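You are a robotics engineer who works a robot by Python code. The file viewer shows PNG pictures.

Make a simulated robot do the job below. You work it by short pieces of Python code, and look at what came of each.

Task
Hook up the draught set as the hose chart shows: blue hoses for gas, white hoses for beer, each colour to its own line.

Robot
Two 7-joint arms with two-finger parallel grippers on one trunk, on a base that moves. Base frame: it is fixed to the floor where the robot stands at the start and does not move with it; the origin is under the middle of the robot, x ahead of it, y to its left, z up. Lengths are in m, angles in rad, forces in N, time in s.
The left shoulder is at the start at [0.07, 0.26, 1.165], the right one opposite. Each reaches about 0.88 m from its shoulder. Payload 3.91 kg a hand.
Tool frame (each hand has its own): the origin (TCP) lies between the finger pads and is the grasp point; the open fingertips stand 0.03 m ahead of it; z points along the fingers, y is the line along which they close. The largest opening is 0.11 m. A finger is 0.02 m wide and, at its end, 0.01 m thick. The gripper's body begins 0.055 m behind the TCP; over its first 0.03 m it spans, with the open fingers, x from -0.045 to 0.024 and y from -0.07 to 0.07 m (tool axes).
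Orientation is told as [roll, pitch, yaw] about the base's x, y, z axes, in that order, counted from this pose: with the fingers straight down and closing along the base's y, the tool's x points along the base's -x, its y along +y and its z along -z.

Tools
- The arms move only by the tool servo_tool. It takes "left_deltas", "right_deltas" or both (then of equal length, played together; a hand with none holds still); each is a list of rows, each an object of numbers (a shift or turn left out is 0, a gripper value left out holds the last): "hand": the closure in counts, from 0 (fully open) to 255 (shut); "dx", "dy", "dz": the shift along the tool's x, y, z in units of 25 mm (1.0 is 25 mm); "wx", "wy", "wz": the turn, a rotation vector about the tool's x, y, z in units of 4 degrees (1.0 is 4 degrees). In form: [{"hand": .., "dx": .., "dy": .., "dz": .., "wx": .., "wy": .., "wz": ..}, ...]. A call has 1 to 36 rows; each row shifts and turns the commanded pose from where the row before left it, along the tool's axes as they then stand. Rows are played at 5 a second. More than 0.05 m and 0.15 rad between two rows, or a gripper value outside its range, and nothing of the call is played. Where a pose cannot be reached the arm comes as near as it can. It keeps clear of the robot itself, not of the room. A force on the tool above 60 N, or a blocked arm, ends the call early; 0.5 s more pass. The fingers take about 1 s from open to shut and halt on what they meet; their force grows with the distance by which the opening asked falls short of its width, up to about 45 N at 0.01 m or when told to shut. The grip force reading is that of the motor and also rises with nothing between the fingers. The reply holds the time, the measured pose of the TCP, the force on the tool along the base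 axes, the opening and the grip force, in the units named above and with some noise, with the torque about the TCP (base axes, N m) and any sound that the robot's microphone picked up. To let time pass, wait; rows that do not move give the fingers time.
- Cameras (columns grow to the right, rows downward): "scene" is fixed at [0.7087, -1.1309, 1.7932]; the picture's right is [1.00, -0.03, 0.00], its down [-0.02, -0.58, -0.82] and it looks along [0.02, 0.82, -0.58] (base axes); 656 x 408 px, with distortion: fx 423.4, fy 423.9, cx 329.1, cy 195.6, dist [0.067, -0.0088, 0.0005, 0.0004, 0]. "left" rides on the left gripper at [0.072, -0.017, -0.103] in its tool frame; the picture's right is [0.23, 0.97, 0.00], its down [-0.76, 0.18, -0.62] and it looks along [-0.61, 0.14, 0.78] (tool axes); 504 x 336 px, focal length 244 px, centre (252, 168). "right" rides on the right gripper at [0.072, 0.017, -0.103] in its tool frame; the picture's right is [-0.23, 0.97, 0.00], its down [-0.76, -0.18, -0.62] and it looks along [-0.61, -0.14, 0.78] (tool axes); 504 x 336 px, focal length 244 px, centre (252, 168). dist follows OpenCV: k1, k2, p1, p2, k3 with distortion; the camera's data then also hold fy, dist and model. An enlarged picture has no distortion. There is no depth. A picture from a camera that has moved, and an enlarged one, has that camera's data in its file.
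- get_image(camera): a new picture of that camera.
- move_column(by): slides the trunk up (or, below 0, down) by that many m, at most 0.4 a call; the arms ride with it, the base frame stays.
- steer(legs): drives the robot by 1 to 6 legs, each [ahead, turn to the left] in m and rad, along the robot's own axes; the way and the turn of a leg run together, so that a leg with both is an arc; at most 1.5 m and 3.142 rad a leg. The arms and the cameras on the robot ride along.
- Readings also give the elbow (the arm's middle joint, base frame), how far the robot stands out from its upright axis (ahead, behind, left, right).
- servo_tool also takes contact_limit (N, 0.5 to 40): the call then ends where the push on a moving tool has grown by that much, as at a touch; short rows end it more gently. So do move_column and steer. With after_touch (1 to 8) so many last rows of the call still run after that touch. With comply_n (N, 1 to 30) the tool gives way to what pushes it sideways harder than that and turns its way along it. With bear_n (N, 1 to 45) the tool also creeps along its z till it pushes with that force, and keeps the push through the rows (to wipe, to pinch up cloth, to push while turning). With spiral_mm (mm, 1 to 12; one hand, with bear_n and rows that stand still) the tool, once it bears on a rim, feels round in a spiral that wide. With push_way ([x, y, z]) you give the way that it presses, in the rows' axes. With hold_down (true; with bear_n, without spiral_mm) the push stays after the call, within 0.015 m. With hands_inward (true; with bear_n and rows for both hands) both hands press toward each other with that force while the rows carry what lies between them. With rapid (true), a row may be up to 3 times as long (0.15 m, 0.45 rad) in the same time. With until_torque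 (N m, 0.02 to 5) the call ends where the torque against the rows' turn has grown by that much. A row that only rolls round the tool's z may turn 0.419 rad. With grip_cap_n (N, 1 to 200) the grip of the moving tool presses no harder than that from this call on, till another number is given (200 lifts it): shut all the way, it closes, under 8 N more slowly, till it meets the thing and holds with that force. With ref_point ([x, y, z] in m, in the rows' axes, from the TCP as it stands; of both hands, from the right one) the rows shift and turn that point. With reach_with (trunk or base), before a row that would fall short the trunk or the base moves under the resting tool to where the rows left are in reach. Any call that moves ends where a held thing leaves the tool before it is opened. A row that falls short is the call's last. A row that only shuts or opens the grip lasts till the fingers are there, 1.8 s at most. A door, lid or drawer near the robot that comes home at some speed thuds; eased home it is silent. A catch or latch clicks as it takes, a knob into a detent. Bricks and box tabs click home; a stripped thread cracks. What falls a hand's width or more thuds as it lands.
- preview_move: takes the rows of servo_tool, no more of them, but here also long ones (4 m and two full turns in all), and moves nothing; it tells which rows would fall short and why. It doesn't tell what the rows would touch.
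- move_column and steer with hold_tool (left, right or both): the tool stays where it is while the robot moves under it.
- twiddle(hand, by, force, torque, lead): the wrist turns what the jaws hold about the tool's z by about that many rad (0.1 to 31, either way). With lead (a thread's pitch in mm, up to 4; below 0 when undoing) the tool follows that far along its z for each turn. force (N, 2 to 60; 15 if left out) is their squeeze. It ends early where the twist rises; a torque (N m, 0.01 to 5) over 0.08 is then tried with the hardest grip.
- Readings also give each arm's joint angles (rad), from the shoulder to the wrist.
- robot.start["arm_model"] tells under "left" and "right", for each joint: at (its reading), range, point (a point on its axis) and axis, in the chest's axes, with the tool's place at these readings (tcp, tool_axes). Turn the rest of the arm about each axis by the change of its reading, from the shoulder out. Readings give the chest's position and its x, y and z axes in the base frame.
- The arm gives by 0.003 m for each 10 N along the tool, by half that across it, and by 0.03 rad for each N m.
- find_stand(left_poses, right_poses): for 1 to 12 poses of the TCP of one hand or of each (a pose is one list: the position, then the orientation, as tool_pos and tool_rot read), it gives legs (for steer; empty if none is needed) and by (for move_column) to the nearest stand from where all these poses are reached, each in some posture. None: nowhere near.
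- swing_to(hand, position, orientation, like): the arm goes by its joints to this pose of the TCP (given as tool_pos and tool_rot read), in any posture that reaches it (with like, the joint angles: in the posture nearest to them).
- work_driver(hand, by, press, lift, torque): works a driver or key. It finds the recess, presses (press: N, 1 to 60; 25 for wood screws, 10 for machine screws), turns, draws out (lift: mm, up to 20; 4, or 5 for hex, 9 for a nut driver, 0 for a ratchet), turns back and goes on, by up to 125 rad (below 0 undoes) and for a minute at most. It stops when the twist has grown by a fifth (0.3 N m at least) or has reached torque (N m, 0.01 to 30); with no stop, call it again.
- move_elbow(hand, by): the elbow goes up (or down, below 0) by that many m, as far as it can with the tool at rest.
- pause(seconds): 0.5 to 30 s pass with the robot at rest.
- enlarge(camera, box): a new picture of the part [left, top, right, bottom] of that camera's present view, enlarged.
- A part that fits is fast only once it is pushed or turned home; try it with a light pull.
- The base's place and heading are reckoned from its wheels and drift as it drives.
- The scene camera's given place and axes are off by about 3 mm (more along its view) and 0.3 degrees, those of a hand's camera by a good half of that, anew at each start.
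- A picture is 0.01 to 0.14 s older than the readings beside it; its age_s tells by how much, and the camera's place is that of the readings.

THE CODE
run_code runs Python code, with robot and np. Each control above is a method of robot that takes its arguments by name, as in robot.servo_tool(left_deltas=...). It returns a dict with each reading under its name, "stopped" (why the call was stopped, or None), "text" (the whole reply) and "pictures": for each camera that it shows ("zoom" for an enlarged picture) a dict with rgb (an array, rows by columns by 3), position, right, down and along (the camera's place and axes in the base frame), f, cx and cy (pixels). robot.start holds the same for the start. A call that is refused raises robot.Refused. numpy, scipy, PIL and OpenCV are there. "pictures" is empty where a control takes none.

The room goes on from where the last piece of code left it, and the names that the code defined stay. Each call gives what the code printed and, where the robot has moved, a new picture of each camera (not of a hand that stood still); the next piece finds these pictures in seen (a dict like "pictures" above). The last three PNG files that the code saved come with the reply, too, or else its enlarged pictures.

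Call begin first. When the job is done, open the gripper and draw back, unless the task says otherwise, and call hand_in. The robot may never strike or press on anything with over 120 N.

Request:
begin()

```text
The code runs in /workdir/runs/start0.
t: 0.0
left_tool_pos: [0.4443, 0.4776, 1.1147]
left_tool_rot: [0.0, 0.001, 0.001]
left_force: [-0.4, 0.7, 0.1]
left_moment: [0.03, -0.02, 0.03]
left_opening: 0.1102
left_gripper_force: 0.1
left_joint angles: [-0.389, 2.349, 0.391, 1.82, -1.243, 0.649, 2.241]
left_elbow: [0.2028, 0.5224, 1.407]
right_tool_pos: [0.4558, -0.0306, 1.1521]
right_tool_rot: [0.001, -0.001, 0.002]
right_force: [-1.0, -0.3, 1.0]
right_moment: [-0.01, -0.01, 0.01]
right_opening: 0.1099
right_gripper_force: 0.1
right_joint angles: [2.464, 0.047, -2.011, 1.721, -1.031, 0.826, -3.011]
right_elbow: [0.3198, -0.2503, 1.4514]
trunk travel left (down, up): [-0.675, 0.265]
robot x, y, heading: [-0.0013, -0.0025, -0.0]
stands out: [0.503, 0.284, 0.605, 0.33]
chest position: [0.0008, -0.0005, 1.1649]
chest axes: [[1.0, 0.0, -0.0001], [0.0, 1.0, -0.0002], [0.0001, 0.0002, 1.0]]
at 0 s; pictures: scene, right, left
```

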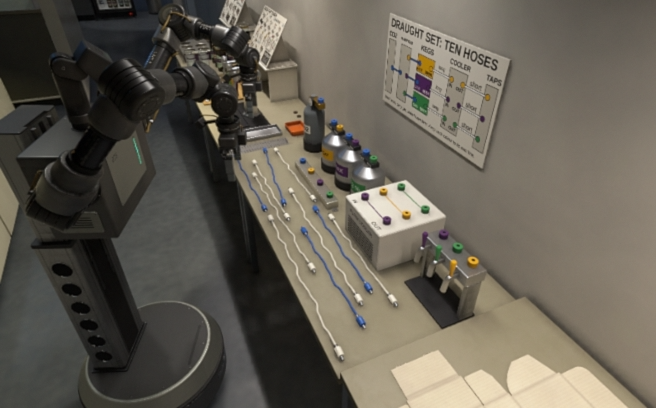

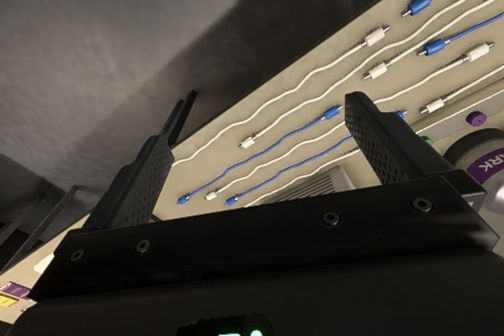

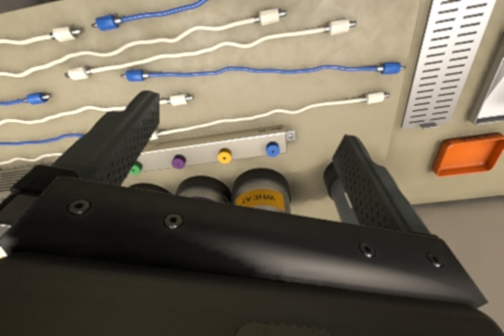

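```python
import json
from PIL import Image
def save(p,name):
    Image.fromarray(np.asarray(p['rgb']).astype(np.uint8)).save(name)
r=robot.enlarge(camera='scene',box=[375,5,520,175]); save(r['pictures']['zoom'],'z1.png'); print(r['text'])
print({k:(v if k!='rgb' else v.shape) for k,v in r['pictures']['zoom'].items()})
r=robot.enlarge(camera='scene',box=[280,85,420,215]); save(r['pictures']['zoom'],'z2.png')
r=robot.enlarge(camera='scene',box=[335,170,495,330]); save(r['pictures']['zoom'],'z3.png')
print(robot.start.keys())
print(robot.start['arm_model'])
```

```text
2.46 times; it has an f, cx and cy of its own
{'position': array([ 0.7087, -1.1309,  1.7932]), 'right': array([ 0.9996, -0.0286,  0.    ]), 'down': array([-0.0165, -0.5755, -0.8176]), 'along': array([ 0.0234,  0.8173, -0.5758]), 'f': 1040.1, 'cx': 41.0, 'cy': 461.5, 'age_s': 0.091, 'rgb': (412, 656, 3)}
dict_keys(['stopped', 'text', 't', 'left_tool_pos', 'left_tool_rot', 'left_force', 'left_moment', 'left_opening', 'left_gripper_force', 'left_joint angles', 'left_elbow', 'right_tool_pos', 'right_tool_rot', 'right_force', 'right_moment', 'right_opening', 'right_gripper_force', 'right_joint angles', 'right_elbow', 'trunk travel left (down, up)', 'robot x, y, heading', 'stands out', 'chest position', 'chest axes', 'pictures', 'arm_model'])
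{'left': {'at': [-0.38956, 2.34834, 0.39095, 1.82038, -1.24233, 0.64874, 2.24153], 'range': [[-1.15192, 2.96706], [-0.40143, 2.56563], [-2.56563, 2.56563], [0.03491, 2.51327], [-1.46608, 1.46608], [-2.00713, 2.00713], [-3.00197, 3.00197]], 'point': [[0.0698, 0.1876, 0.0001], [0.0698, 0.2599, 0.0001], [0.1001, 0.3408, 0.0738], [0.2003, 0.5212, 0.2427], [0.4159, 0.4396, 0.2018], [0.445, 0.4764, 0.14], [0.445, 0.4764, 0.085]], 'axis': [[0.0, -1.0, -0.0002], [0.9251, 0.0001, -0.3796], [-0.2663, -0.7125, -0.6492], [0.1025, 0.6488, -0.7541], [-0.4948, -0.6244, -0.6044], [-0.7837, 0.6211, 0.0], [-0.0002, -0.0003, 1.0]], 'slides': [False, False, False, False, False, False, False], 'tcp': [0.4451, 0.4764, -0.05], 'tool_axes': [[-1.0, -0.0006, -0.0002], [-0.0006, 1.0, 0.0003], [0.0002, 0.0003, -1.0]]}, 'right': {'at': [2.46493, 0.04643, -2.01097, 1.72055, -1.03201, 0.82589, -3.00999], 'range': [[-1.15192, 2.96706], [-0.40143, 2.56563], [-2.56563, 2.56563], [0.03491, 2.51327], [-1.46608, 1.46608], [-2.00713, 2.00713], [-3.00197, 3.00197]], 'point': [[0.0698, -0.188, 0.0], [0.0698, -0.2604, 0.0], [0.1408, -0.2657, 0.0885], [0.3176, -0.25, 0.2875], [0.399, -0.0382, 0.2297], [0.4555, -0.0307, 0.1771], [0.4556, -0.0307, 0.1221]], 'axis': [[0.0, -1.0, -0.0002], [0.7798, 0.0001, -0.6261], [0.6254, -0.0466, 0.7789], [-0.6931, 0.4255, 0.5819], [0.6719, 0.0888, 0.7353], [-0.1314, 0.9913, 0.0003], [0.0002, 0.0003, -1.0]], 'slides': [False, False, False, False, False, False, False], 'tcp': [0.4556, -0.0307, -0.0129], 'tool_axes': [[-1.0, -0.0001, -0.0002], [-0.0001, 1.0, 0.0003], [0.0002, 0.0003, -1.0]]}}
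at 0 s; pictures: z1.png, z2.png, z3.png
```

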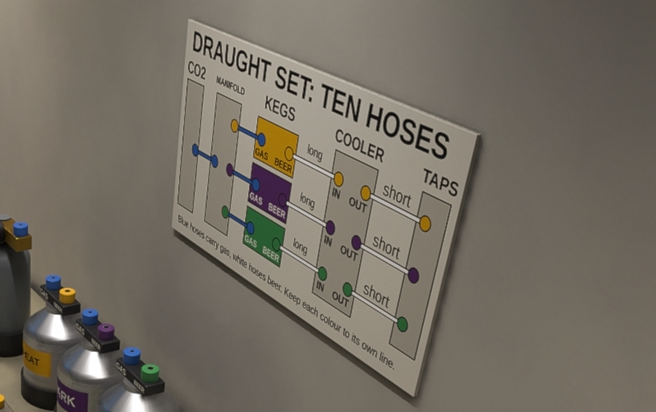

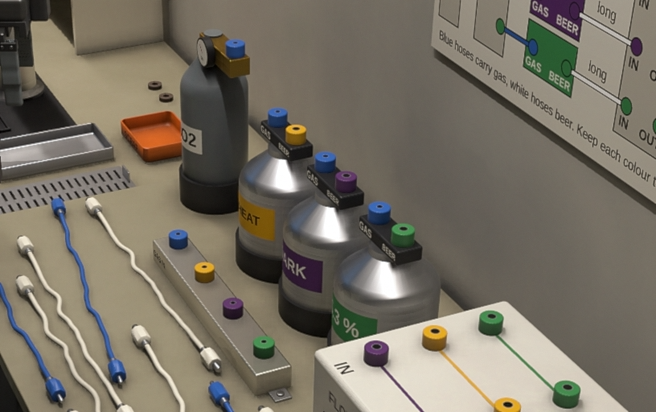

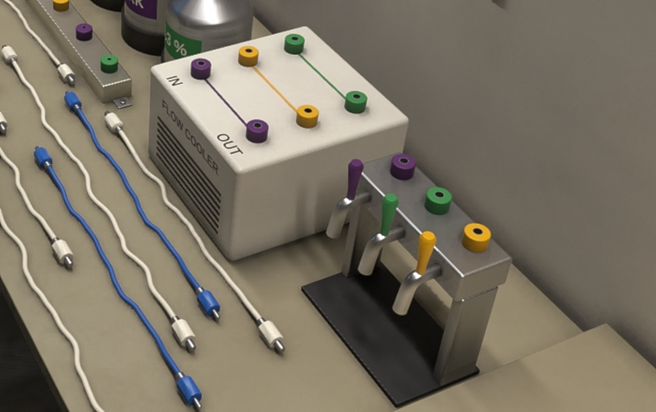

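```python
r=robot.enlarge(camera='scene',box=[215,130,415,260]); save(r['pictures']['zoom'],'z1.png'); print(r['text'])
r=robot.enlarge(camera='scene',box=[235,200,435,370]); save(r['pictures']['zoom'],'z2.png')
r=robot.enlarge(camera='left',box=[0,0,504,200]); save(r['pictures']['zoom'],'z3.png')
for c,p in robot.start['pictures'].items(): print(c,{k:(v if k!='rgb' else v.shape) for k,v in p.items()})
```

```text
3.17 times; it has an f, cx and cy of its own
scene {'position': array([ 0.7087, -1.1309,  1.7932]), 'right': array([ 0.9996, -0.0286,  0.    ]), 'down': array([-0.0165, -0.5755, -0.8176]), 'along': array([ 0.0234,  0.8173, -0.5758]), 'f': 423.4, 'cx': 329.1, 'cy': 195.6, 'fy': 423.9, 'dist': array([ 0.067 , -0.0088,  0.0005,  0.0004,  0.    ]), 'model': 'radial', 'age_s': 0.091, 'rgb': (408, 656, 3)}
right {'position': array([ 0.3834, -0.0129,  1.2545]), 'right': array([0.2278, 0.9737, 0.0017]), 'down': array([ 0.761 , -0.1791,  0.6235]), 'along': array([ 0.6074, -0.1408, -0.7818]), 'f': 243.5, 'cx': 252.0, 'cy': 168.0, 'age_s': 0.017, 'rgb': (336, 504, 3)}
left {'position': array([0.3742, 0.461 , 1.2178]), 'right': array([-0.2276,  0.9738,  0.0011]), 'down': array([0.7618, 0.1774, 0.6232]), 'along': array([ 0.6066,  0.1427, -0.7821]), 'f': 243.5, 'cx': 252.0, 'cy': 168.0, 'age_s': 0.016, 'rgb': (336, 504, 3)}
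at 0 s; pictures: z1.png, z2.png, z3.png
```

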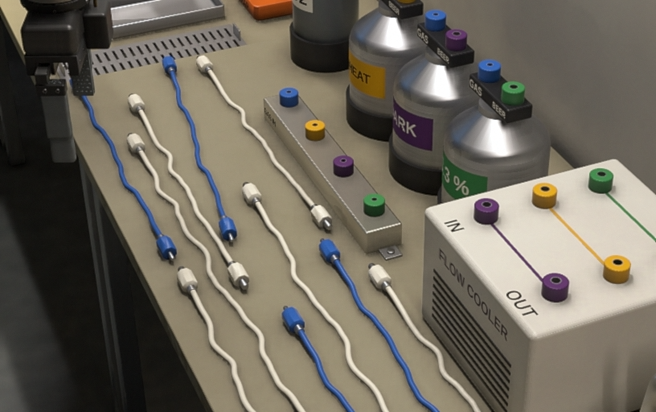

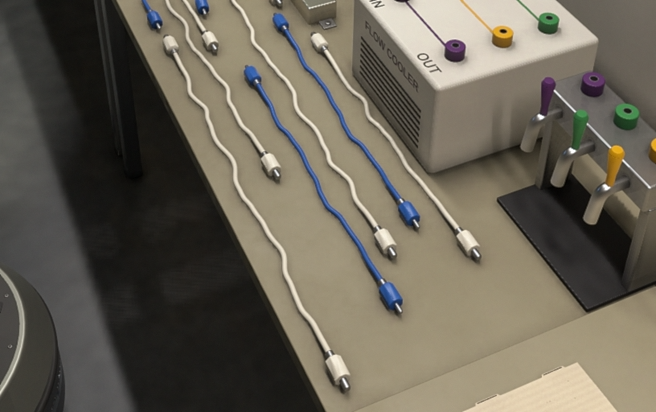

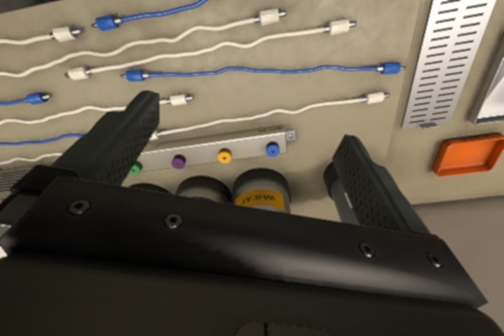

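```python
import cv2, math
from scipy.spatial.transform import Rotation as Rot
np.set_printoptions(precision=4,suppress=True,linewidth=160)
R0=np.diag([-1.,1,-1])
def rpy2R(r): return Rot.from_euler('xyz',r).as_matrix()@R0
def R2rpy(R): return Rot.from_matrix(R@R0).as_euler('xyz')
def camR(p): return np.stack([p['right'],p['down'],p['along']],1)
def ray(p,u,v):
    if 'dist' in p and p.get('dist') is not None:
        K=np.array([[p['f'],0,p['cx']],[0,p.get('fy',p['f']),p['cy']],[0,0,1]])
        x,y=cv2.undistortPoints(np.array([[[u,v]]],float),K,np.array(p['dist'],float))[0,0]
    else: x,y=(u-p['cx'])/p['f'],(v-p['cy'])/p['f']
    d=camR(p)@np.array([x,y,1.]); return np.array(p['position'],float),d/np.linalg.norm(d)
def proj(p,X):
    X=np.atleast_2d(X); c=(X-p['position'])@camR(p)
    if 'dist' in p and p.get('dist') is not None:
        K=np.array([[p['f'],0,p['cx']],[0,p.get('fy',p['f']),p['cy']],[0,0,1]])
        o=cv2.projectPoints(c.astype(float),np.zeros(3),np.zeros(3),K,np.array(p['dist'],float))[0][:,0]
    else: o=np.stack([p['cx']+p['f']*c[:,0]/c[:,2],p['cy']+p['f']*c[:,1]/c[:,2]],1)
    return o if len(o)>1 else o[0]
def onz(p,u,v,z):
    o,d=ray(p,u,v); return o+d*(z-o[2])/d[2]
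def tri(obs):
    A=np.zeros((3,3));b=np.zeros(3);rs=[]
    for p,u,v in obs:
        o,d=ray(p,u,v);M=np.eye(3)-np.outer(d,d);A+=M;b+=M@o;rs.append((o,M))
    X=np.linalg.solve(A,b); return X,[round(float(np.linalg.norm(M@(X-o))),4) for o,M in rs]
S0=robot.start['pictures']
for n,a,b in [('mb',(273,149),(302.5,161)),('my',(225,156),(311,170)),('mp',(178,162),(320,182)),('mg',(135,170),(329.5,195)),('blue end',(391,68),(264.5,151)),('w',(376,98),(275.5,150)),('w2',(340,27),(254.5,162))]:
    print(n,tri([(S0['left'],*a),(S0['scene'],*b)]))
```

```text
mb (array([0.6369, 0.5667, 0.798 ]), [0.0036, 0.0036])
my (array([0.6752, 0.4738, 0.8042]), [0.0012, 0.0012])
mp (array([0.7143, 0.3786, 0.8026]), [0.0016, 0.0016])
mg (array([0.7547, 0.2869, 0.8013]), [0.005, 0.005])
blue end (array([0.4432, 0.7364, 0.7579]), [0.0038, 0.0038])
w (array([0.4985, 0.736 , 0.7639]), [0.0043, 0.0043])
w2 (array([0.406 , 0.616 , 0.7648]), [0.0013, 0.0013])
at 0 s; pictures: none, as the robot has not moved
```

```python
def ortho(p,z,x0,x1,y0,y1,res=0.002,grid=0.1):
    # picture: up = +x, left = +y
    xs=np.arange(x1,x0,-res);ys=np.arange(y1,y0,-res)
    X,Y=np.meshgrid(xs,ys,indexing='ij');P=np.stack([X.ravel(),Y.ravel(),np.full(X.size,z)],1)
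    uv=proj(p,P).reshape(X.shape+(2,)).astype(np.float32)
    dep=((P-p['position'])@p['along']).reshape(X.shape)
    uv[dep<=0.01]=-10
    im=cv2.remap(np.asarray(p['rgb']).astype(np.uint8),uv[...,0],uv[...,1],cv2.INTER_CUBIC)
    if grid:
        for x in np.arange(np.ceil(x0/grid)*grid,x1,grid):
            r=int((x1-x)/res);cv2.line(im,(0,r),(8,r),(255,0,0),1);cv2.putText(im,'%.2f'%x,(10,r+4),0,0.35,(255,255,0),1)
            for y in np.arange(np.ceil(y0/grid)*grid,y1,grid):
                c=int((y1-y)/res);cv2.drawMarker(im,(c,r),(255,0,0),0,5)
        for y in np.arange(np.ceil(y0/grid)*grid,y1,grid):
            c=int((y1-y)/res);cv2.putText(im,'%.2f'%y,(c-12,12),0,0.35,(255,255,0),1)
    return im
Image.fromarray(ortho(S0['scene'],0.76,0.1,1.4,-0.6,1.1,0.0016)).save('o.png')
```

```text
at 0 s; pictures: o.png
```

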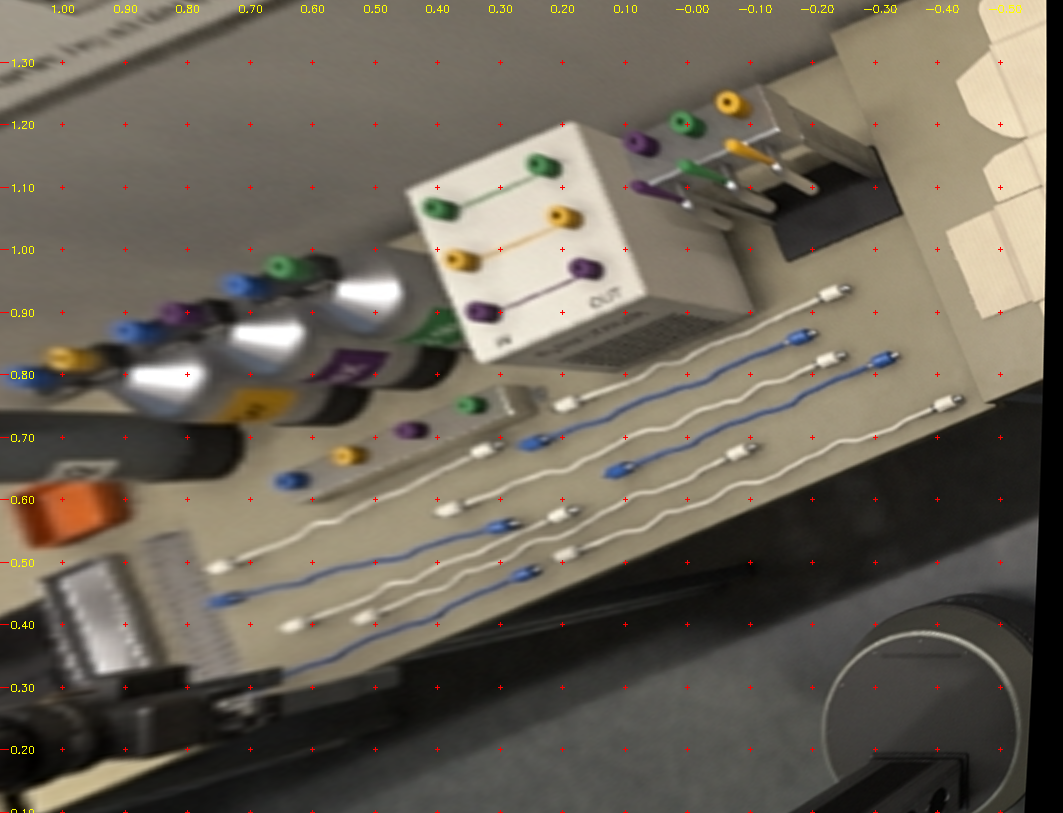

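```python
import pickle, copy
ST={}
def upd(r):
    for k,v in r.items():
        if k not in('pictures','text'): ST[k]=v
    return r
upd(robot.start)
def pose(h): return np.array(ST[h+'_tool_pos'],float), rpy2R(ST[h+'_tool_rot'])
def brief(r=None):
    for h in('left','right'):
        print(h,np.array(ST[h+'_tool_pos']),np.array(ST[h+'_tool_rot']),'F',ST[h+'_force'],'op',ST[h+'_opening'],'gf',ST[h+'_gripper_force'],'q',ST[h+'_joint angles'])
    print('t',ST['t'],'stopped',ST.get('stopped'),'base',ST['robot x, y, heading'],'chest',ST['chest position'])
r=upd(robot.steer(legs=[[0,0.385]]))
print(r['text'])
r=robot.get_image(camera='left'); print(r.keys()); print(r['text'])
```

```text
t: 2.0
left_tool_pos: [0.2354, 0.6096, 1.1136]
left_tool_rot: [-0.001, 0.001, 0.383]
left_force: [-0.6, -0.3, 0.6]
left_moment: [0.0, -0.02, -0.01]
left_opening: 0.1102
left_gripper_force: 0.0
left_joint angles: [-0.391, 2.349, 0.391, 1.82, -1.241, 0.648, 2.243]
left_elbow: [-0.0064, 0.5601, 1.4069]
right_tool_pos: [0.4332, 0.143, 1.1527]
right_tool_rot: [-0.001, 0.0, 0.384]
right_force: [-0.5, 0.8, 0.0]
right_moment: [-0.03, -0.01, -0.02]
right_opening: 0.1099
right_gripper_force: 0.0
right_joint angles: [2.464, 0.047, -2.012, 1.721, -1.031, 0.826, -3.011]
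right_elbow: [0.3889, -0.1136, 1.4487]
trunk travel left (down, up): [-0.675, 0.265]
robot x, y, heading: [-0.0021, -0.0005, 0.383]
stands out: [0.503, 0.284, 0.606, 0.329]
chest position: [-0.0001, -0.0004, 1.1655]
chest axes: [[0.9276, 0.3735, 0.0001], [-0.3735, 0.9276, -0.001], [-0.0005, 0.0008, 1.0]]
dict_keys(['stopped', 'text', 'taken', 'pictures'])
taken
at 2 s; pictures: scene, right, left
```

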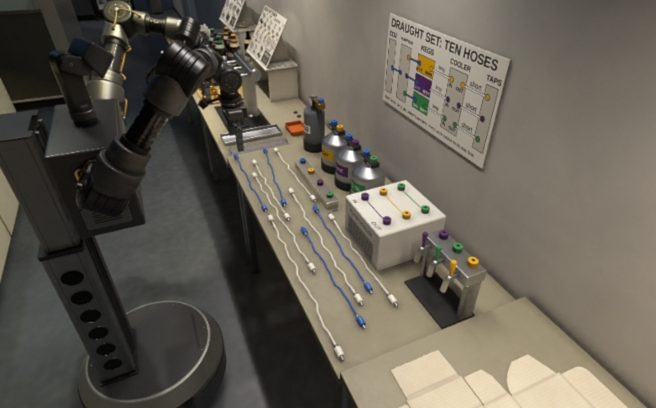

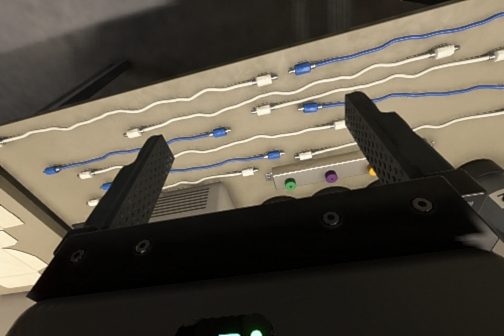

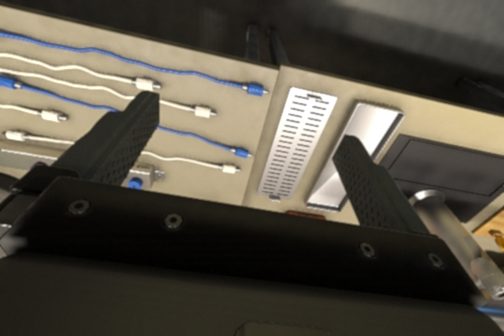

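```python
from scipy.optimize import least_squares
AM=robot.start['arm_model']
def rv(ax,a):
    x,y,z=ax;c=math.cos(a);s=math.sin(a);C=1-c
    return np.array([[c+x*x*C,x*y*C-z*s,x*z*C+y*s],[y*x*C+z*s,c+y*y*C,y*z*C-x*s],[z*x*C-y*s,z*y*C+x*s,c+z*z*C]])
KM={h:dict(at=np.array(m['at']),rng=np.array(m['range']),pt=np.array(m['point']),ax=np.array(m['axis'])/np.linalg.norm(m['axis'],axis=1)[:,None],tcp=np.array(m['tcp']),R=Rot.from_matrix(np.array(m['tool_axes']).T).as_matrix()) for h,m in AM.items()}
def fk(h,q,full=False):
    m=KM[h];R=np.eye(3);t=np.zeros(3);P=[];A=[]
    for i in range(7):
        p=R@m['pt'][i]+t;a=R@m['ax'][i];P.append(p);A.append(a)
        Q=rv(a,q[i]-m['at'][i]);R=Q@R;t=Q@(t-p)+p
    if full: return R@m['tcp']+t,R@m['R'],np.array(P),np.array(A)
    return R@m['tcp']+t,R@m['R']
def chest(): return np.array(ST['chest position']),np.array(ST['chest axes']).T
for h in('left','right'):
    p,R=fk(h,ST[h+'_joint angles']);c,C=chest();print(C@p+c,pose(h)[0],R2rpy(C@R))
    p,R,P,A=fk(h,np.zeros(7),True);print(p,'\n',R,'\n',np.hstack([P,A]))
```

```text
[0.2353 0.6078 1.1147] [0.2354 0.6096 1.1136] [-0.0002 -0.0005  0.3841]
[ 0.07    0.2601 -0.878 ] 
 [[-1.     -0.0001  0.0001]
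 [-0.0001  1.      0.0002]
 [-0.0001  0.0002 -1.    ]] 
 [[ 0.0698  0.1876  0.0001  0.     -1.     -0.0002]
 [ 0.0698  0.2599  0.0001  1.      0.      0.0002]
 [ 0.0699  0.2599 -0.1135 -0.0002 -0.0002  1.    ]
 [ 0.1009  0.2601 -0.3783  0.0001 -1.     -0.0002]
 [ 0.0699  0.2601 -0.6104  1.      0.0002  0.0002]
 [ 0.0699  0.2601 -0.688   0.0001 -1.     -0.0003]
 [ 0.0699  0.2601 -0.743  -0.0001 -0.0002  1.    ]]
[0.4342 0.141  1.1522] [0.4332 0.143  1.1527] [-0.0005  0.001   0.3837]
[ 0.07   -0.2603 -0.8781] 
 [[-1.      0.0001  0.0002]
 [ 0.0001  1.      0.0002]
 [-0.0002  0.0002 -1.    ]] 
 [[ 0.0698 -0.188   0.      0.     -1.     -0.0002]
 [ 0.0698 -0.2604 -0.     -1.     -0.     -0.0002]
 [ 0.0699 -0.2604 -0.1136  0.0001  0.0002 -1.    ]
 [ 0.101  -0.2603 -0.3784 -0.     -1.     -0.0001]
 [ 0.07   -0.2603 -0.6105 -1.      0.0001 -0.0002]
 [ 0.0701 -0.2603 -0.6881 -0.     -1.     -0.0002]
 [ 0.07   -0.2603 -0.7431  0.0002  0.0002 -1.    ]]
at 2 s; pictures: none, as the robot has not moved
```

```python
def Rz(a): return rv((0,0,1),a)
def Ry(a): return rv((0,1,0),a)
def Rx(a): return rv((1,0,0),a)
D=np.pi/180
FR=dict(R=Rz(0.385),t=np.zeros(3))   # bench -> reported base frame
def toB(p): return (np.asarray(p,float)-FR['t'])@FR['R']
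def fromB(p): return np.asarray(p,float)@FR['R'].T+FR['t']
def poseB(h):
    p,R=pose(h);return toB(p),FR['R'].T@R
def camB(p,scene=False):
    q=dict(p);Rm=Rz(0.385) if scene else FR['R'];t=np.zeros(3) if scene else FR['t']
    q['position']=(np.array(p['position'])-t)@Rm
    for k in('right','down','along'): q[k]=np.array(p[k])@Rm
    return q
def pic(c): return camB(robot.get_image(camera=c)['pictures'][c],c=='scene')
def zoom(c,box): return camB(robot.enlarge(camera=c,box=[int(round(b)) for b in box])['pictures']['zoom'],c=='scene')
def logR(R): return Rot.from_matrix(R).as_rotvec()
def expR(w): return Rot.from_rotvec(w).as_matrix()
def interp(p0,R0_,p1,R1,n):
    w=logR(R0_.T@R1)
    return [(p0+(p1-p0)*k/n,R0_@expR(w*k/n)) for k in range(1,n+1)]
def rows_from(p,R,seq):
    rows=[]
    for p1,R1 in seq:
        d=R.T@(p1-p)/0.025;w=logR(R.T@R1)/(4*D)
        rows.append(dict(dx=float(d[0]),dy=float(d[1]),dz=float(d[2]),wx=float(w[0]),wy=float(w[1]),wz=float(w[2])));p,R=p1,R1
    return rows
def go(tg,step=0.03,astep=0.1,preview=False,**kw):
    # tg: {hand:(p,R)} in bench frame, straight line
    n=1
    for h,(p1,R1) in tg.items():
        p,R=poseB(h);n=max(n,int(np.ceil(np.linalg.norm(np.array(p1)-p)/step)),int(np.ceil(np.linalg.norm(logR(R.T@R1))/astep)))
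    rows={h:rows_from(*poseB(h),interp(*poseB(h),np.array(p1,float),R1,n)) for h,(p1,R1) in tg.items()}
    if preview:
        r=robot.preview_move(**{h+'_deltas':v for h,v in rows.items()});return r['text']
    for i in range(0,n,36):
        r=upd(robot.servo_tool(**{h+'_deltas':v[i:i+36] for h,v in rows.items()},**kw))
        if r['stopped']: print('STOPPED',r['stopped']);break
    return r
def err(tg):
    for h,(p1,R1) in tg.items():
        p,R=poseB(h);print(h,'err mm',np.round((p-p1)*1000,1),'deg',np.round(logR(R@R1.T)/D,2),'F',np.round(np.array(ST[h+'_force'])@FR['R'],1),'q',ST[h+'_joint angles'])
def tool(yaw,tilt,roll=0):
    # fingers point down, tilted by tilt toward heading yaw; roll 0: camera on the low/back side
    return Rz(yaw*D)@Ry(-tilt*D)@R0@Rz(roll*D)
tg={'left':([0.62,0.35,1.2],tool(0,25)),'right':([0.62,-0.25,1.2],tool(0,25))}
print(go(tg,preview=True))
```

```text
right hand would fall short: row 5, 6, 7, 8, 9, 10 (row 5: joint 3, 7 at its end (1 is at the shoulder); short by 0.031 m and 0.035 rad; another posture of the arm reaches the last pose; with reach_with the robot looks for a place from which the rows are in reach)
at 2 s; pictures: scene
```

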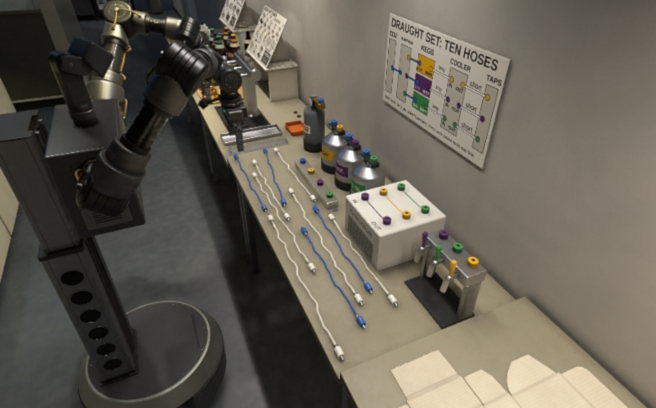

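```python
def chestB():
    c,C=chest();return toB(c),FR['R'].T@C
def ik(h,p,R,q0,ch=None,iters=120,center=0.0):
    c,C=ch if ch is not None else chestB()
    pt=C.T@(np.asarray(p)-c);Rt=C.T@R;m=KM[h];lo=m['rng'][:,0]+0.02;hi=m['rng'][:,1]-0.02;q=np.clip(np.array(q0,float),lo,hi)
    mid=(lo+hi)/2;half=(hi-lo)/2
    for it in range(iters):
        x,Rx_,P,A=fk(h,q,True)
        M=Rt@Rx_.T;v=np.array([M[2,1]-M[1,2],M[0,2]-M[2,0],M[1,0]-M[0,1]])/2;s=np.linalg.norm(v);an=math.atan2(s,(np.trace(M)-1)/2);w=v/s*an if s>1e-9 else v
        e=np.r_[pt-x,w*0.25]
        J=np.vstack([np.cross(A,x-P).T,A.T*0.25])
        Ji=J.T@np.linalg.inv(J@J.T+(1e-5+0.02*e@e)*np.eye(6))
        dq=Ji@e
        if center and it<iters-15:
            g=-((q-mid)/half)**5/half;dn=(np.eye(7)-Ji@J)@g*center;dq=dq+dn
            if np.linalg.norm(e)<3e-4 and np.linalg.norm(dn)<2e-3: break
        elif np.linalg.norm(e)<2e-4: break
        mx=np.abs(dq).max()
        if mx>0.3: dq*=0.3/mx
        q=np.clip(q+dq,lo,hi)
    return q,float(np.linalg.norm(e))
def margin(h,q):
    m=KM[h]['rng'];return float(np.min(np.minimum(q-m[:,0],m[:,1]-q)))
rng_=np.random.default_rng(0)
def iks(h,p,R,ch=None,n=12):
    out=[];m=KM[h]['rng']
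    seeds=[np.array([0.5,0.4,0,1.3,0,-1.0,0]),np.array([0.5,1.0,0.8,1.3,0,-0.5,0]),np.array([0.5,1.0,-0.8,1.3,0,-0.5,0])]+[rng_.uniform(m[:,0],m[:,1]) for _ in range(n)]
    for s in seeds:
        q,e=ik(h,p,R,s,ch,center=0.3)
        if e<1e-3 and all(np.abs(q-o).max()>0.3 for o in out): out.append(q)
    return sorted(out,key=lambda q:-margin(h,q))
def joints_B(h,q,ch=None):
    c,C=ch if ch is not None else chestB();x,R,P,A=fk(h,q,True);return np.vstack([P,x])@C.T+c
for h in tg:
    for q in iks(h,*tg[h]): print(h,q,round(margin(h,q),2),joints_B(h,q)[3])
```

```text
left [ 2.4308  0.615  -2.1709  1.4866 -1.2565  0.3689  2.3986] 0.21 [0.2949 0.4565 1.3994]
left [ 2.4266 -0.2616  2.1465  1.5143  1.1307  0.4298 -2.7998] 0.14 [0.3267 0.1862 1.4355]
right [ 2.4089  0.4375 -2.1164  1.5333 -1.2154  0.3764  2.6326] 0.25 [ 0.3173 -0.3976  1.4183]
at 2 s; pictures: none, as the robot has not moved
```

```python
r=upd(robot.move_column(by=0.22)); brief()
for h in tg:
    for q in iks(h,*tg[h]): print(h,q,round(margin(h,q),2),joints_B(h,q)[3])
```

```text
left [0.2351 0.6087 1.3323] [0.    0.001 0.383] F [0.0, 0.8, 0.3] op 0.1102 gf 0.0 q [-0.391, 2.349, 0.387, 1.82, -1.237, 0.649, 2.244]
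right [0.4356 0.1422 1.3699] [0.    0.002 0.384] F [0.2, -0.1, 0.0] op 0.1099 gf 0.0 q [2.464, 0.047, -2.011, 1.723, -1.033, 0.826, -3.011]
t 5.2 stopped None base [-0.0021, -0.0005, 0.383] chest [0.001, -0.0007, 1.3839]
left [ 1.9174  0.8083 -1.9285  1.7261 -1.1622 -0.1256  2.4761] 0.3 [0.3409 0.5117 1.4697]
left [-0.9957  2.4391  0.7818  1.7631 -0.8661 -0.0194  2.5834] 0.13 [0.3378 0.4859 1.5302]
right [ 1.9285  0.5739 -1.9503  1.7608 -1.1657 -0.1423  2.7389] 0.26 [ 0.3858 -0.4436  1.4898]
at 5 s; pictures: scene, right, left
```

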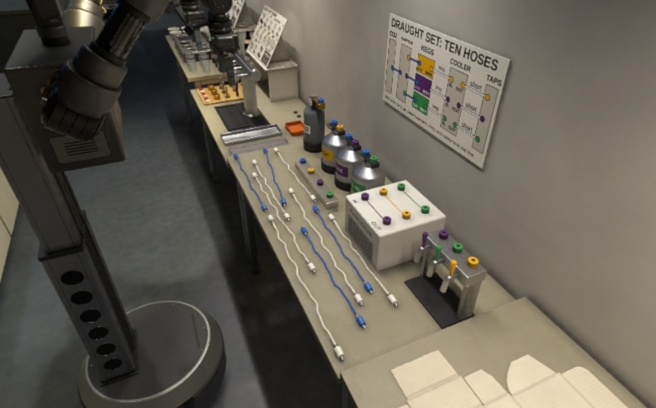

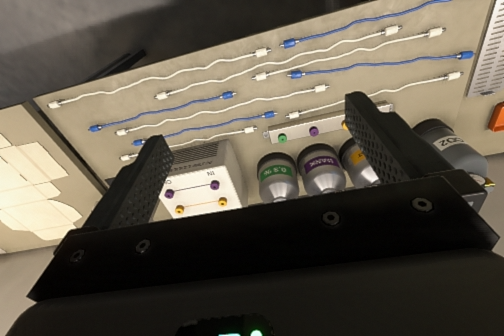

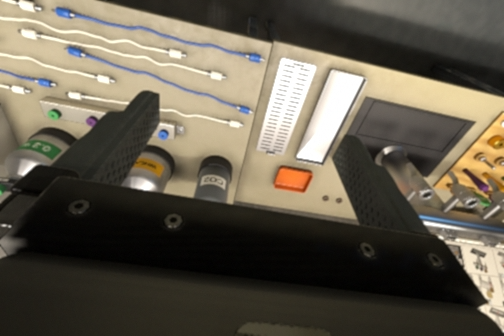

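```python
tg={'left':([0.60,0.35,1.25],tool(0,25)),'right':([0.60,-0.30,1.25],tool(0,25))}
sol={h:iks(h,*tg[h]) for h in tg}
print(sol)
def swing(h,p,R,like=None):
    kw={} if like is None else dict(like=[float(x) for x in like])
    r=upd(robot.swing_to(hand=h,position=[float(x) for x in fromB(p)],orientation=[float(x) for x in R2rpy(FR['R']@R)],**kw))
    if r['stopped']: print('STOPPED',r['stopped'])
    return r
print(go({'left':tg['left']},preview=True))
print(go({'right':tg['right']},preview=True))
```

```text
{'left': [array([ 2.0873,  0.8152, -2.0052,  1.8069, -1.1931, -0.0331,  2.5464]), array([-0.8677,  2.4169,  0.7905,  1.8349, -0.9439,  0.0452,  2.6183])], 'right': [array([ 2.0843,  0.6944, -2.0047,  1.8372, -1.183 , -0.0412,  2.6903]), array([-0.9259,  2.5094,  0.8974,  1.8571, -0.9984,  0.0152,  2.7402])]}
every row is in reach
right hand would fall short: row 5, 6, 7, 8, 9, 10, 11 (row 5: joint 3, 7 at its end (1 is at the shoulder); short by 0.012 m and 0.017 rad; another posture of the arm reaches the last pose; with reach_with the robot looks for a place from which the rows are in reach)
at 5 s; pictures: scene
```

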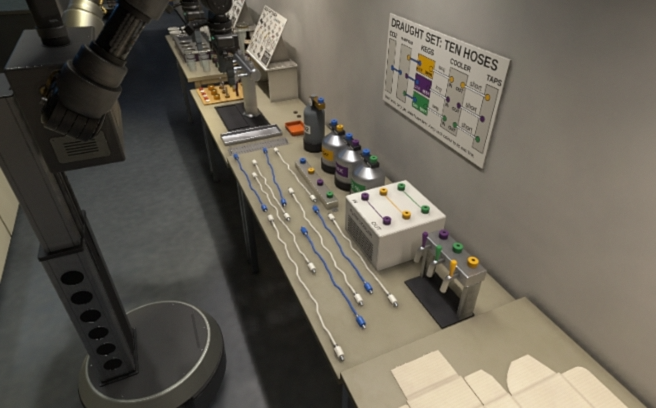

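```python
tg={'left':([0.62,0.33,1.27],tool(0,70,150)),'right':([0.62,-0.33,1.27],tool(0,70,-150))}
for h in tg:
    for q in iks(h,*tg[h]): print(h,q,round(margin(h,q),2),joints_B(h,q)[3])
```

```text
left [ 1.2544  1.047  -1.1317  2.161  -0.835  -1.0059 -0.5306] 0.35 [0.2789 0.5719 1.3301]
left [ 0.6353 -0.0538  0.0696  2.1549  1.0418 -1.561   2.5363] 0.35 [0.3202 0.24   1.098 ]
left [-0.9162  2.3004  0.5635  2.1716 -0.1991 -0.962  -0.2797] 0.24 [0.2976 0.5292 1.5242]
right [ 1.2673  1.0345 -1.1471  2.1585 -0.8386 -1.0112 -0.5217] 0.35 [ 0.2807 -0.5729  1.331 ]
right [-0.9262  2.3115  0.5792  2.1693 -0.2132 -0.9662 -0.2662] 0.23 [ 0.2991 -0.5299  1.524 ]
right [ 2.1905 -0.2257  2.4546  2.1545  0.9688 -1.0271  0.2166] 0.11 [ 0.3878 -0.1969  1.5811]
at 5 s; pictures: none, as the robot has not moved
```

```python
sc=pic('scene');pr=pic('right')
for n,a,b in [('inP',(215,186),(365,196)),('outP',(170,193),(386.5,220)),('inY',(222,203),(383,191)),('outY',(179,210),(407,214)),('mg',(283,137),(329.5,195))]:
    print(n,tri([(pr,*a),(sc,*b)]))
tg={'left':([0.58,0.33,1.27],tool(0,70,175)),'right':([0.58,-0.33,1.27],tool(0,70,-175))}
for h in tg:
    q,e=ik(h,*tg[h],[1.25,1.05,-1.13,2.1,-0.83,-1.0,-0.5],center=0.3);print(q,e)
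    swing(h,*tg[h],like=q)
err(tg)
```

```text
inP (array([ 0.8449, -0.2404,  0.9283]), [0.0031, 0.0031])
outP (array([ 0.8454, -0.3885,  0.9258]), [0.0012, 0.0012])
inY (array([ 0.9175, -0.2412,  0.931 ]), [0.0037, 0.0037])
outY (array([ 0.9219, -0.3912,  0.9291]), [0.0014, 0.0014])
mg (array([ 0.8064, -0.0125,  0.7952]), [0.0013, 0.0013])
[ 1.4783  1.1084 -1.4102  2.3061 -0.8938 -1.0489 -0.7381] 7.370107064459625e-06
[ 1.4811  1.0985 -1.4112  2.2997 -0.895  -1.0475 -0.738 ] 7.198890298106995e-06
left err mm [ 1.   0.5 -0.8] deg [-0.13  0.11  0.26] F [-1.1  0.7 -0.2] q [1.47, 1.105, -1.426, 2.302, -0.866, -1.061, -0.754]
right err mm [ 0.4 -0.   0.3] deg [ 0.04 -0.16  0.1 ] F [ 0.4 -0.1 -0.7] q [1.471, 1.112, -1.447, 2.299, -0.799, -1.063, -0.81]
at 13 s; pictures: scene, right, left
```

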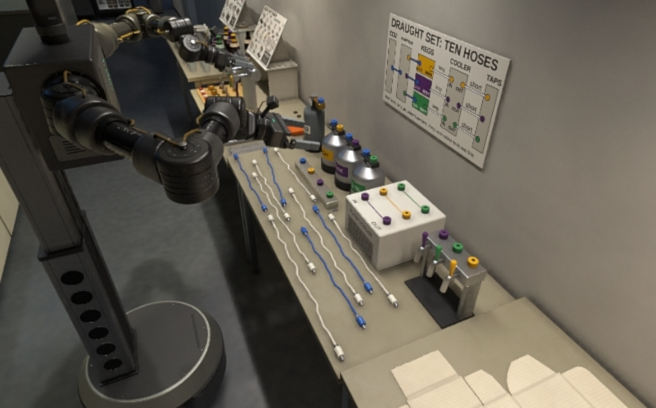

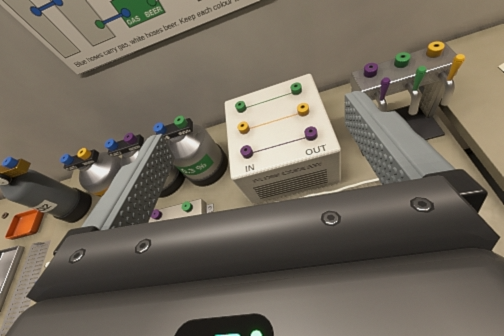

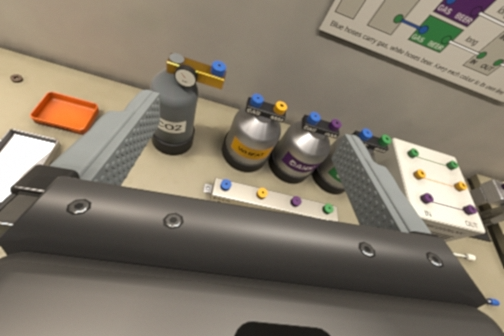

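```python
Z={}
Z['g']=zoom('scene',[200,80,320,160]);save(Z['g'],'z1.png')
Z['l']=zoom('left',[160,40,400,230]);save(Z['l'],'z2.png')
Z['r']=zoom('right',[225,30,475,170]);save(Z['r'],'z3.png')
```

```text
at 13 s; pictures: z1.png, z2.png, z3.png
```

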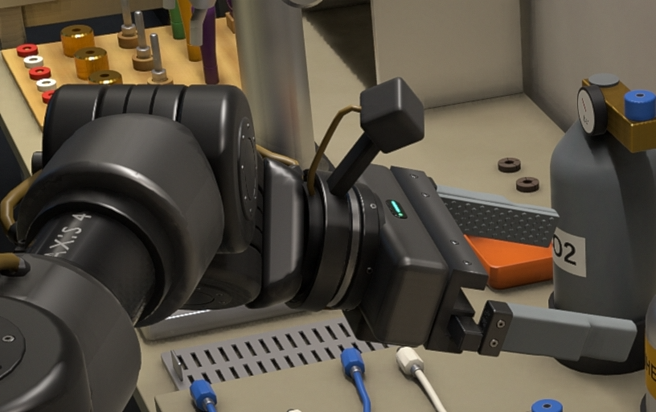

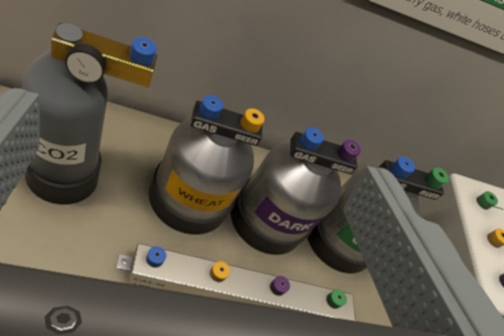

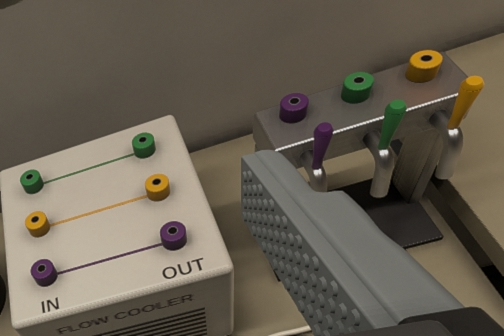

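```python
pl=pic('left');pr=pic('right')
s2=zoom('scene',[280,85,420,215]);s3=zoom('scene',[335,170,495,330])
save(s2,'z1.png');save(s3,'z2.png')
obs={
'co2':[(Z['l'],144,46),(s2,235,44)],
'kYg':[(Z['l'],212,103),(s2,278,112)],'kYb':[(Z['l'],254,116),(s2,296,129)],
'kPg':[(Z['l'],314,135),(s2,326,157)],'kPb':[(Z['l'],351,148),(s2,346,175)],
'kGg':[(Z['l'],405,164),(s2,379,207)],'kGb':[(Z['l'],439,175),(s2,403,229)],
'mB':[(Z['l'],156,255),(s2,178,234)],'mY':[(Z['l'],221,270),(s2,204,267)],'mP':[(Z['l'],281,285),(s2,233,303)],'mG':[(Z['l'],338,298),(s2,264,341)],
'iP':[(Z['r'],42,270),(s3,201,63)],'iY':[(Z['r'],35,220),(s3,248,51)],'iG':[(Z['r'],30,178),(s3,295,39)],
'oP':[(Z['r'],174,232),(s3,258,125)],'oY':[(Z['r'],157,183),(s3,308,110)],'oG':[(Z['r'],143,141),(s3,357,96)],
'tP':[(Z['r'],294,101),(s3,404,162)],'tG':[(Z['r'],358,80),(s3,439,194)],'tY':[(Z['r'],426,59),(s3,478,230)]}
PORT={}
for k,o in obs.items():
    X,e=tri(o);PORT[k]=X;print(k,X,e)
for n,o in dict(hP=[(Z['r'],324,129),(s3,356,165)],hG=[(Z['r'],396,106),(s3,390,199)],hY=[(Z['r'],474,83),(s3,428,237)],cRR=[(Z['r'],172,116),(s3,408,118)],cFR=[(Z['r'],233,268),(s3,237,172)],gauge=[(Z['l'],85,66),(s2,203,52)]).items(): print(n,tri(o))
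```

```text
co2 [0.9323 0.3726 1.0445] [0.0028, 0.0028]
kYg [0.9539 0.2705 0.9778] [0.0021, 0.0021]
kYb [0.9538 0.21   0.9786] [0.0022, 0.0022]
kPg [0.9551 0.1185 0.9783] [0.0022, 0.0022]
kPb [0.9541 0.0595 0.9791] [0.0009, 0.0009]
kGg [ 0.9554 -0.0307  0.979 ] [0.0021, 0.0021]
kGb [ 0.9561 -0.0907  0.9789] [0.0017, 0.0017]
mB [0.802  0.2847 0.8065] [0.0007, 0.0007]
mY [0.8024 0.1832 0.8078] [0.001, 0.001]
mP [0.8033 0.0827 0.8072] [0.0, 0.0]
mG [ 0.8044 -0.0172  0.8086] [0.0001, 0.0001]
iP [ 0.8437 -0.2386  0.9314] [0.0003, 0.0003]
iY [ 0.9192 -0.2374  0.9313] [0.0013, 0.0013]
iG [ 0.9957 -0.2365  0.9299] [0.0007, 0.0007]
oP [ 0.845  -0.391   0.9331] [0.0002, 0.0002]
oY [ 0.9206 -0.3891  0.9329] [0.0004, 0.0004]
oG [ 0.9966 -0.388   0.9319] [0.0005, 0.0005]
tP [ 0.9488 -0.5498  0.9623] [0.0024, 0.0024]
tG [ 0.9487 -0.6142  0.9644] [0.0019, 0.0019]
tY [ 0.9494 -0.6796  0.9649] [0.001, 0.001]
hP (array([ 0.8779, -0.5508,  0.982 ]), [0.002, 0.002])
hG (array([ 0.8783, -0.6154,  0.9835]), [0.0022, 0.0022])
hY (array([ 0.8785, -0.6814,  0.984 ]), [0.0015, 0.0015])
cRR (array([ 1.0473, -0.4344,  0.9127]), [0.0005, 0.0005])
cFR (array([ 0.7916, -0.4388,  0.913 ]), [0.0021, 0.0021])
gauge (array([0.9054, 0.4307, 1.0142]), [0.0025, 0.0025])
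at 13 s; pictures: z1.png, z2.png
```

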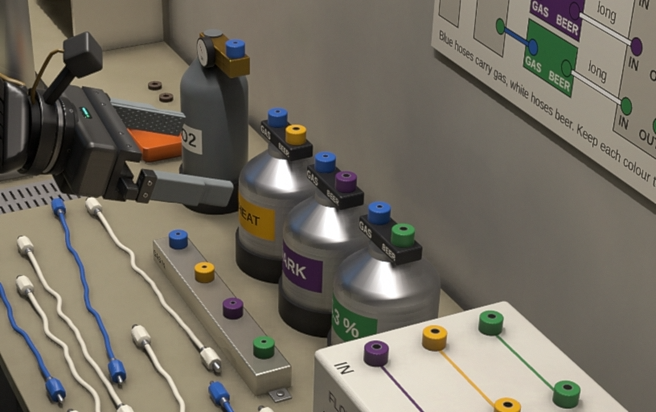

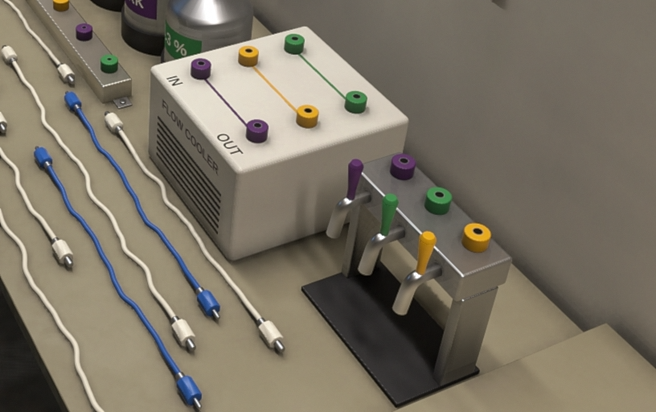

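```python
def CH(u,v,hd,z): return np.array([u,v,z]),Rz(hd*D)
import time
t0=time.time()
for z in(1.2,1.35):
  print('z',z)
  ch=CH(0.18,0,0,z)
  for nm,p,R in [('pick near',[0.55,0.22,0.78],tool(-90,-45)),('pick far',[0.75,0.22,0.78],tool(-90,-45)),('pick out',[0.65,0.45,0.78],tool(-90,-45)),('pick in',[0.65,0.05,0.78],tool(-90,-45)),
               ('keg0',[0.94,0.1,1.01],tool(0,45)),('keg-45',[0.94,0.1,1.01],tool(-45,45)),('man0',[0.79,0.1,0.84],tool(0,45)),('man-45',[0.79,0.1,0.84],tool(-45,45))]:
    s=iks('left',p,R,ch,n=6)
    print(nm,[(np.round(q,2).tolist(),round(margin('left',q),2)) for q in s])
print(time.time()-t0)
```

```text
z 1.2
pick near []
pick far []
pick out []
pick in []
keg0 [([0.95, -0.02, -0.4, 1.31, -0.45, -1.45, 0.84], 0.39), ([0.92, -0.04, -0.41, 1.33, -0.14, -1.47, 0.55], 0.36), ([0.91, -0.09, -0.44, 1.32, 0.3, -1.46, 0.15], 0.31), ([1.43, 0.2, -1.21, 1.14, -1.16, -0.84, 2.15], 0.31)]
keg-45 [([1.54, 0.37, -1.5, 1.11, -0.83, -0.0, 1.5], 0.64), ([1.4, 0.33, -1.15, 1.05, -1.02, -0.18, 1.3], 0.45), ([1.07, -0.16, 0.4, 0.97, -1.2, -1.36, 0.28], 0.24)]
man0 [([0.67, 0.3, -0.87, 1.73, -0.61, -1.39, 1.5], 0.62), ([0.53, 0.2, -0.89, 1.74, 0.49, -1.4, 0.42], 0.6), ([0.59, 0.28, -0.86, 1.75, -0.16, -1.41, 1.05], 0.6), ([1.74, -0.03, -2.51, 1.72, -0.73, -0.73, -2.98], 0.02)]
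man-45 [([0.88, 0.53, -1.04, 1.65, -0.82, -0.54, 1.28], 0.65)]
z 1.35
pick near [([1.08, -0.19, -2.52, 1.2, -1.44, -0.16, 1.69], 0.02)]
pick far [([0.76, -0.09, -1.0, 0.42, -0.09, -1.53, -0.78], 0.31)]
pick out [([0.4, 0.52, -0.72, 1.21, -0.55, -1.63, -0.54], 0.37), ([1.01, 0.39, -2.0, 0.95, -1.34, -0.68, 0.87], 0.13), ([1.09, -0.35, 2.27, 1.26, -0.02, 0.25, 2.15], 0.05)]
pick in [([0.65, -0.34, -1.1, 0.45, -0.09, -1.72, -0.55], 0.06)]
keg0 [([1.05, 0.18, -1.07, 1.08, -0.59, -0.97, 1.55], 0.59), ([0.93, 0.14, -0.85, 1.11, -0.43, -1.06, 1.22], 0.54), ([0.84, 0.08, -0.7, 1.13, -0.22, -1.11, 0.89], 0.48)]
keg-45 [([1.26, 0.3, -1.42, 0.91, -0.66, -0.04, 1.23], 0.7), ([1.1, 0.24, -0.93, 0.84, -0.85, -0.27, 0.88], 0.62), ([0.94, 0.08, -0.26, 0.8, -0.94, -0.69, 0.39], 0.48)]
man0 [([0.67, 0.3, -1.33, 1.36, 0.08, -1.04, 1.27], 0.7), ([0.44, 0.18, -0.96, 1.35, 0.32, -0.98, 0.69], 0.58)]
man-45 [([0.78, 0.45, -1.32, 1.28, -0.37, -0.32, 1.02], 0.85), ([0.46, 0.25, -0.55, 1.24, -0.66, -0.54, 0.46], 0.65), ([1.36, -0.36, 2.55, 1.23, 0.73, -0.66, 2.83], 0.02)]
4.9513349533081055
at 13 s; pictures: none, as the robot has not moved
```

```python
def best(h,p,R,ch,seeds):
    b=-1;bq=None
    for s in seeds:
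        q,e=ik(h,p,R,s,ch,center=0.3,iters=70)
        if e<1e-3 and margin(h,q)>b: b=margin(h,q);bq=q
    return b,bq
seeds=[[0.4,0.5,-0.7,1.2,-0.5,-1.6,-0.5],[0.4,0.0,0,1.0,0.5,-1.0,-1.5],[0.7,0.4,-1.3,1.3,0,-0.5,1.5],[0.5,0.2,-0.5,1.2,-0.7,-1,-1.5]]
for nm,R in(('out45',tool(-90,-45)),('out35',tool(-90,-35)),('in45',tool(90,-45))):
  for z in(1.3,1.42):
    print(nm,z,'cols y=-0.1..0.6')
    for x in(0.3,0.4,0.5):
        print(x,' '.join('%5.2f'%best('left',[x,y,0.785],R,CH(0,0,0,z),seeds)[0] for y in(-0.1,0,0.1,0.15,0.2,0.25,0.3,0.4,0.5,0.6)))
```

```text
out45 1.3 cols y=-0.1..0.6
0.3 -1.00 -1.00 -1.00 -1.00 -1.00 -1.00 -1.00 -1.00  0.22  0.46
0.4 -1.00 -1.00 -1.00 -1.00  0.03  0.02  0.02  0.06  0.24  0.47
0.5 -1.00 -1.00  0.04 -1.00 -1.00  0.02  0.06  0.17  0.34  0.59
out45 1.42 cols y=-0.1..0.6
0.3 -1.00  0.03  0.08  0.07  0.09  0.12  0.17  0.32  0.55  0.83
0.4 -1.00 -1.00  0.23  0.30  0.24  0.24  0.28  0.43  0.65  0.87
0.5 -1.00 -1.00 -1.00 -1.00  0.26  0.42  0.52  0.63  0.66  0.19
out35 1.3 cols y=-0.1..0.6
0.3 -1.00 -1.00  0.02  0.09  0.07  0.04  0.02  0.12  0.31  0.52
0.4 -1.00 -1.00  0.05  0.09  0.12  0.12  0.12  0.17  0.30  0.51
0.5 -1.00  0.06  0.06  0.05  0.09  0.12  0.14  0.23  0.39  0.64
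out35 1.42 cols y=-0.1..0.6
0.3 -1.00  0.17  0.16  0.16  0.19  0.23  0.29  0.45  0.67  0.90
0.4 -1.00 -1.00  0.30  0.30  0.30  0.32  0.37  0.52  0.69  0.94
0.5 -1.00 -1.00 -1.00  0.28  0.41  0.52  0.57  0.69  0.77  0.42
in45 1.3 cols y=-0.1..0.6
0.3  0.60  0.48  0.38  0.33  0.27  0.22  0.17  0.07  0.13  0.33
0.4  0.61  0.56  0.46  0.41  0.36  0.31  0.26  0.20  0.25 -1.00
0.5  0.48  0.60  0.51  0.47  0.43  0.39  0.37  0.38  0.33 -1.00
in45 1.42 cols y=-0.1..0.6
0.3  0.51  0.42  0.32  0.28  0.25  0.23  0.22  0.29  0.41 -1.00
0.4  0.43  0.50  0.43  0.39  0.37  0.35  0.35  0.43 -1.00 -1.00
0.5 -1.00  0.46  0.54  0.52  0.52  0.50  0.44 -1.00 -1.00 -1.00
at 13 s; pictures: none, as the robot has not moved
```

```python
r=upd(robot.steer(legs=[[0.18,0]])); brief()
def zoom_at(c,X,half=42,base=None):
    p=base if base is not None else pic(c)
    u,v=proj(p,X);H,W=p['rgb'].shape[:2]
    hw=half;hh=half*H/W
    if not(10<u<W-10 and 10<v<H-10): return None
    u=np.clip(u,hw,W-hw);v=np.clip(v,hh,H-hh)
    return zoom(c,[u-hw,v-hh,u+hw,v+hh])
def mosaic(ims,name,cols=2,scale=1.0):
    ims=[np.asarray(i['rgb'] if isinstance(i,dict) else i).astype(np.uint8) for i in ims]
    if scale!=1: ims=[cv2.resize(i,None,fx=scale,fy=scale,interpolation=cv2.INTER_AREA) for i in ims]
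    h=max(i.shape[0] for i in ims);w=max(i.shape[1] for i in ims);rows=(len(ims)+cols-1)//cols
    M=np.zeros((rows*h,cols*w,3),np.uint8)
    for k,i in enumerate(ims): M[k//cols*h:k//cols*h+i.shape[0],k%cols*w:k%cols*w+i.shape[1]]=i
    Image.fromarray(M).save(name)
tg={'left':([0.76,0.25,1.20],tool(0,60,175)),'right':([0.76,-0.40,1.18],tool(0,60,-175))}
print(go(tg,preview=True))
go(tg);err(tg)
```

```text
left [0.5783 0.59   1.2703] [ 0.24   1.209 -2.499] F [-0.3, 0.3, 0.1] op 0.1102 gf 0.1 q [1.47, 1.105, -1.426, 2.3, -0.866, -1.061, -0.754]
right [ 0.8246 -0.0206  1.2696] [-0.235  1.213 -3.003] F [0.8, 0.8, -0.2] op 0.1099 gf 0.1 q [1.471, 1.112, -1.447, 2.299, -0.799, -1.061, -0.812]
t 15.1 stopped None base [0.1651, 0.0679, 0.38] chest [0.1645, 0.0676, 1.3897]
every row is in reach
left err mm [-0.1 -0.3  1. ] deg [-0.09  0.14  0.37] F [-0.2 -0.  -0.8] q [1.658, 0.714, -1.799, 2.224, -1.269, -1.093, -0.056]
right err mm [ 3.3 -0.3 -1.9] deg [-0.12 -0.23 -0.04] F [0.6 0.2 0.1] q [1.227, 1.251, -1.456, 2.107, -0.424, -0.815, -1.206]
at 17 s; pictures: scene, right, left
```

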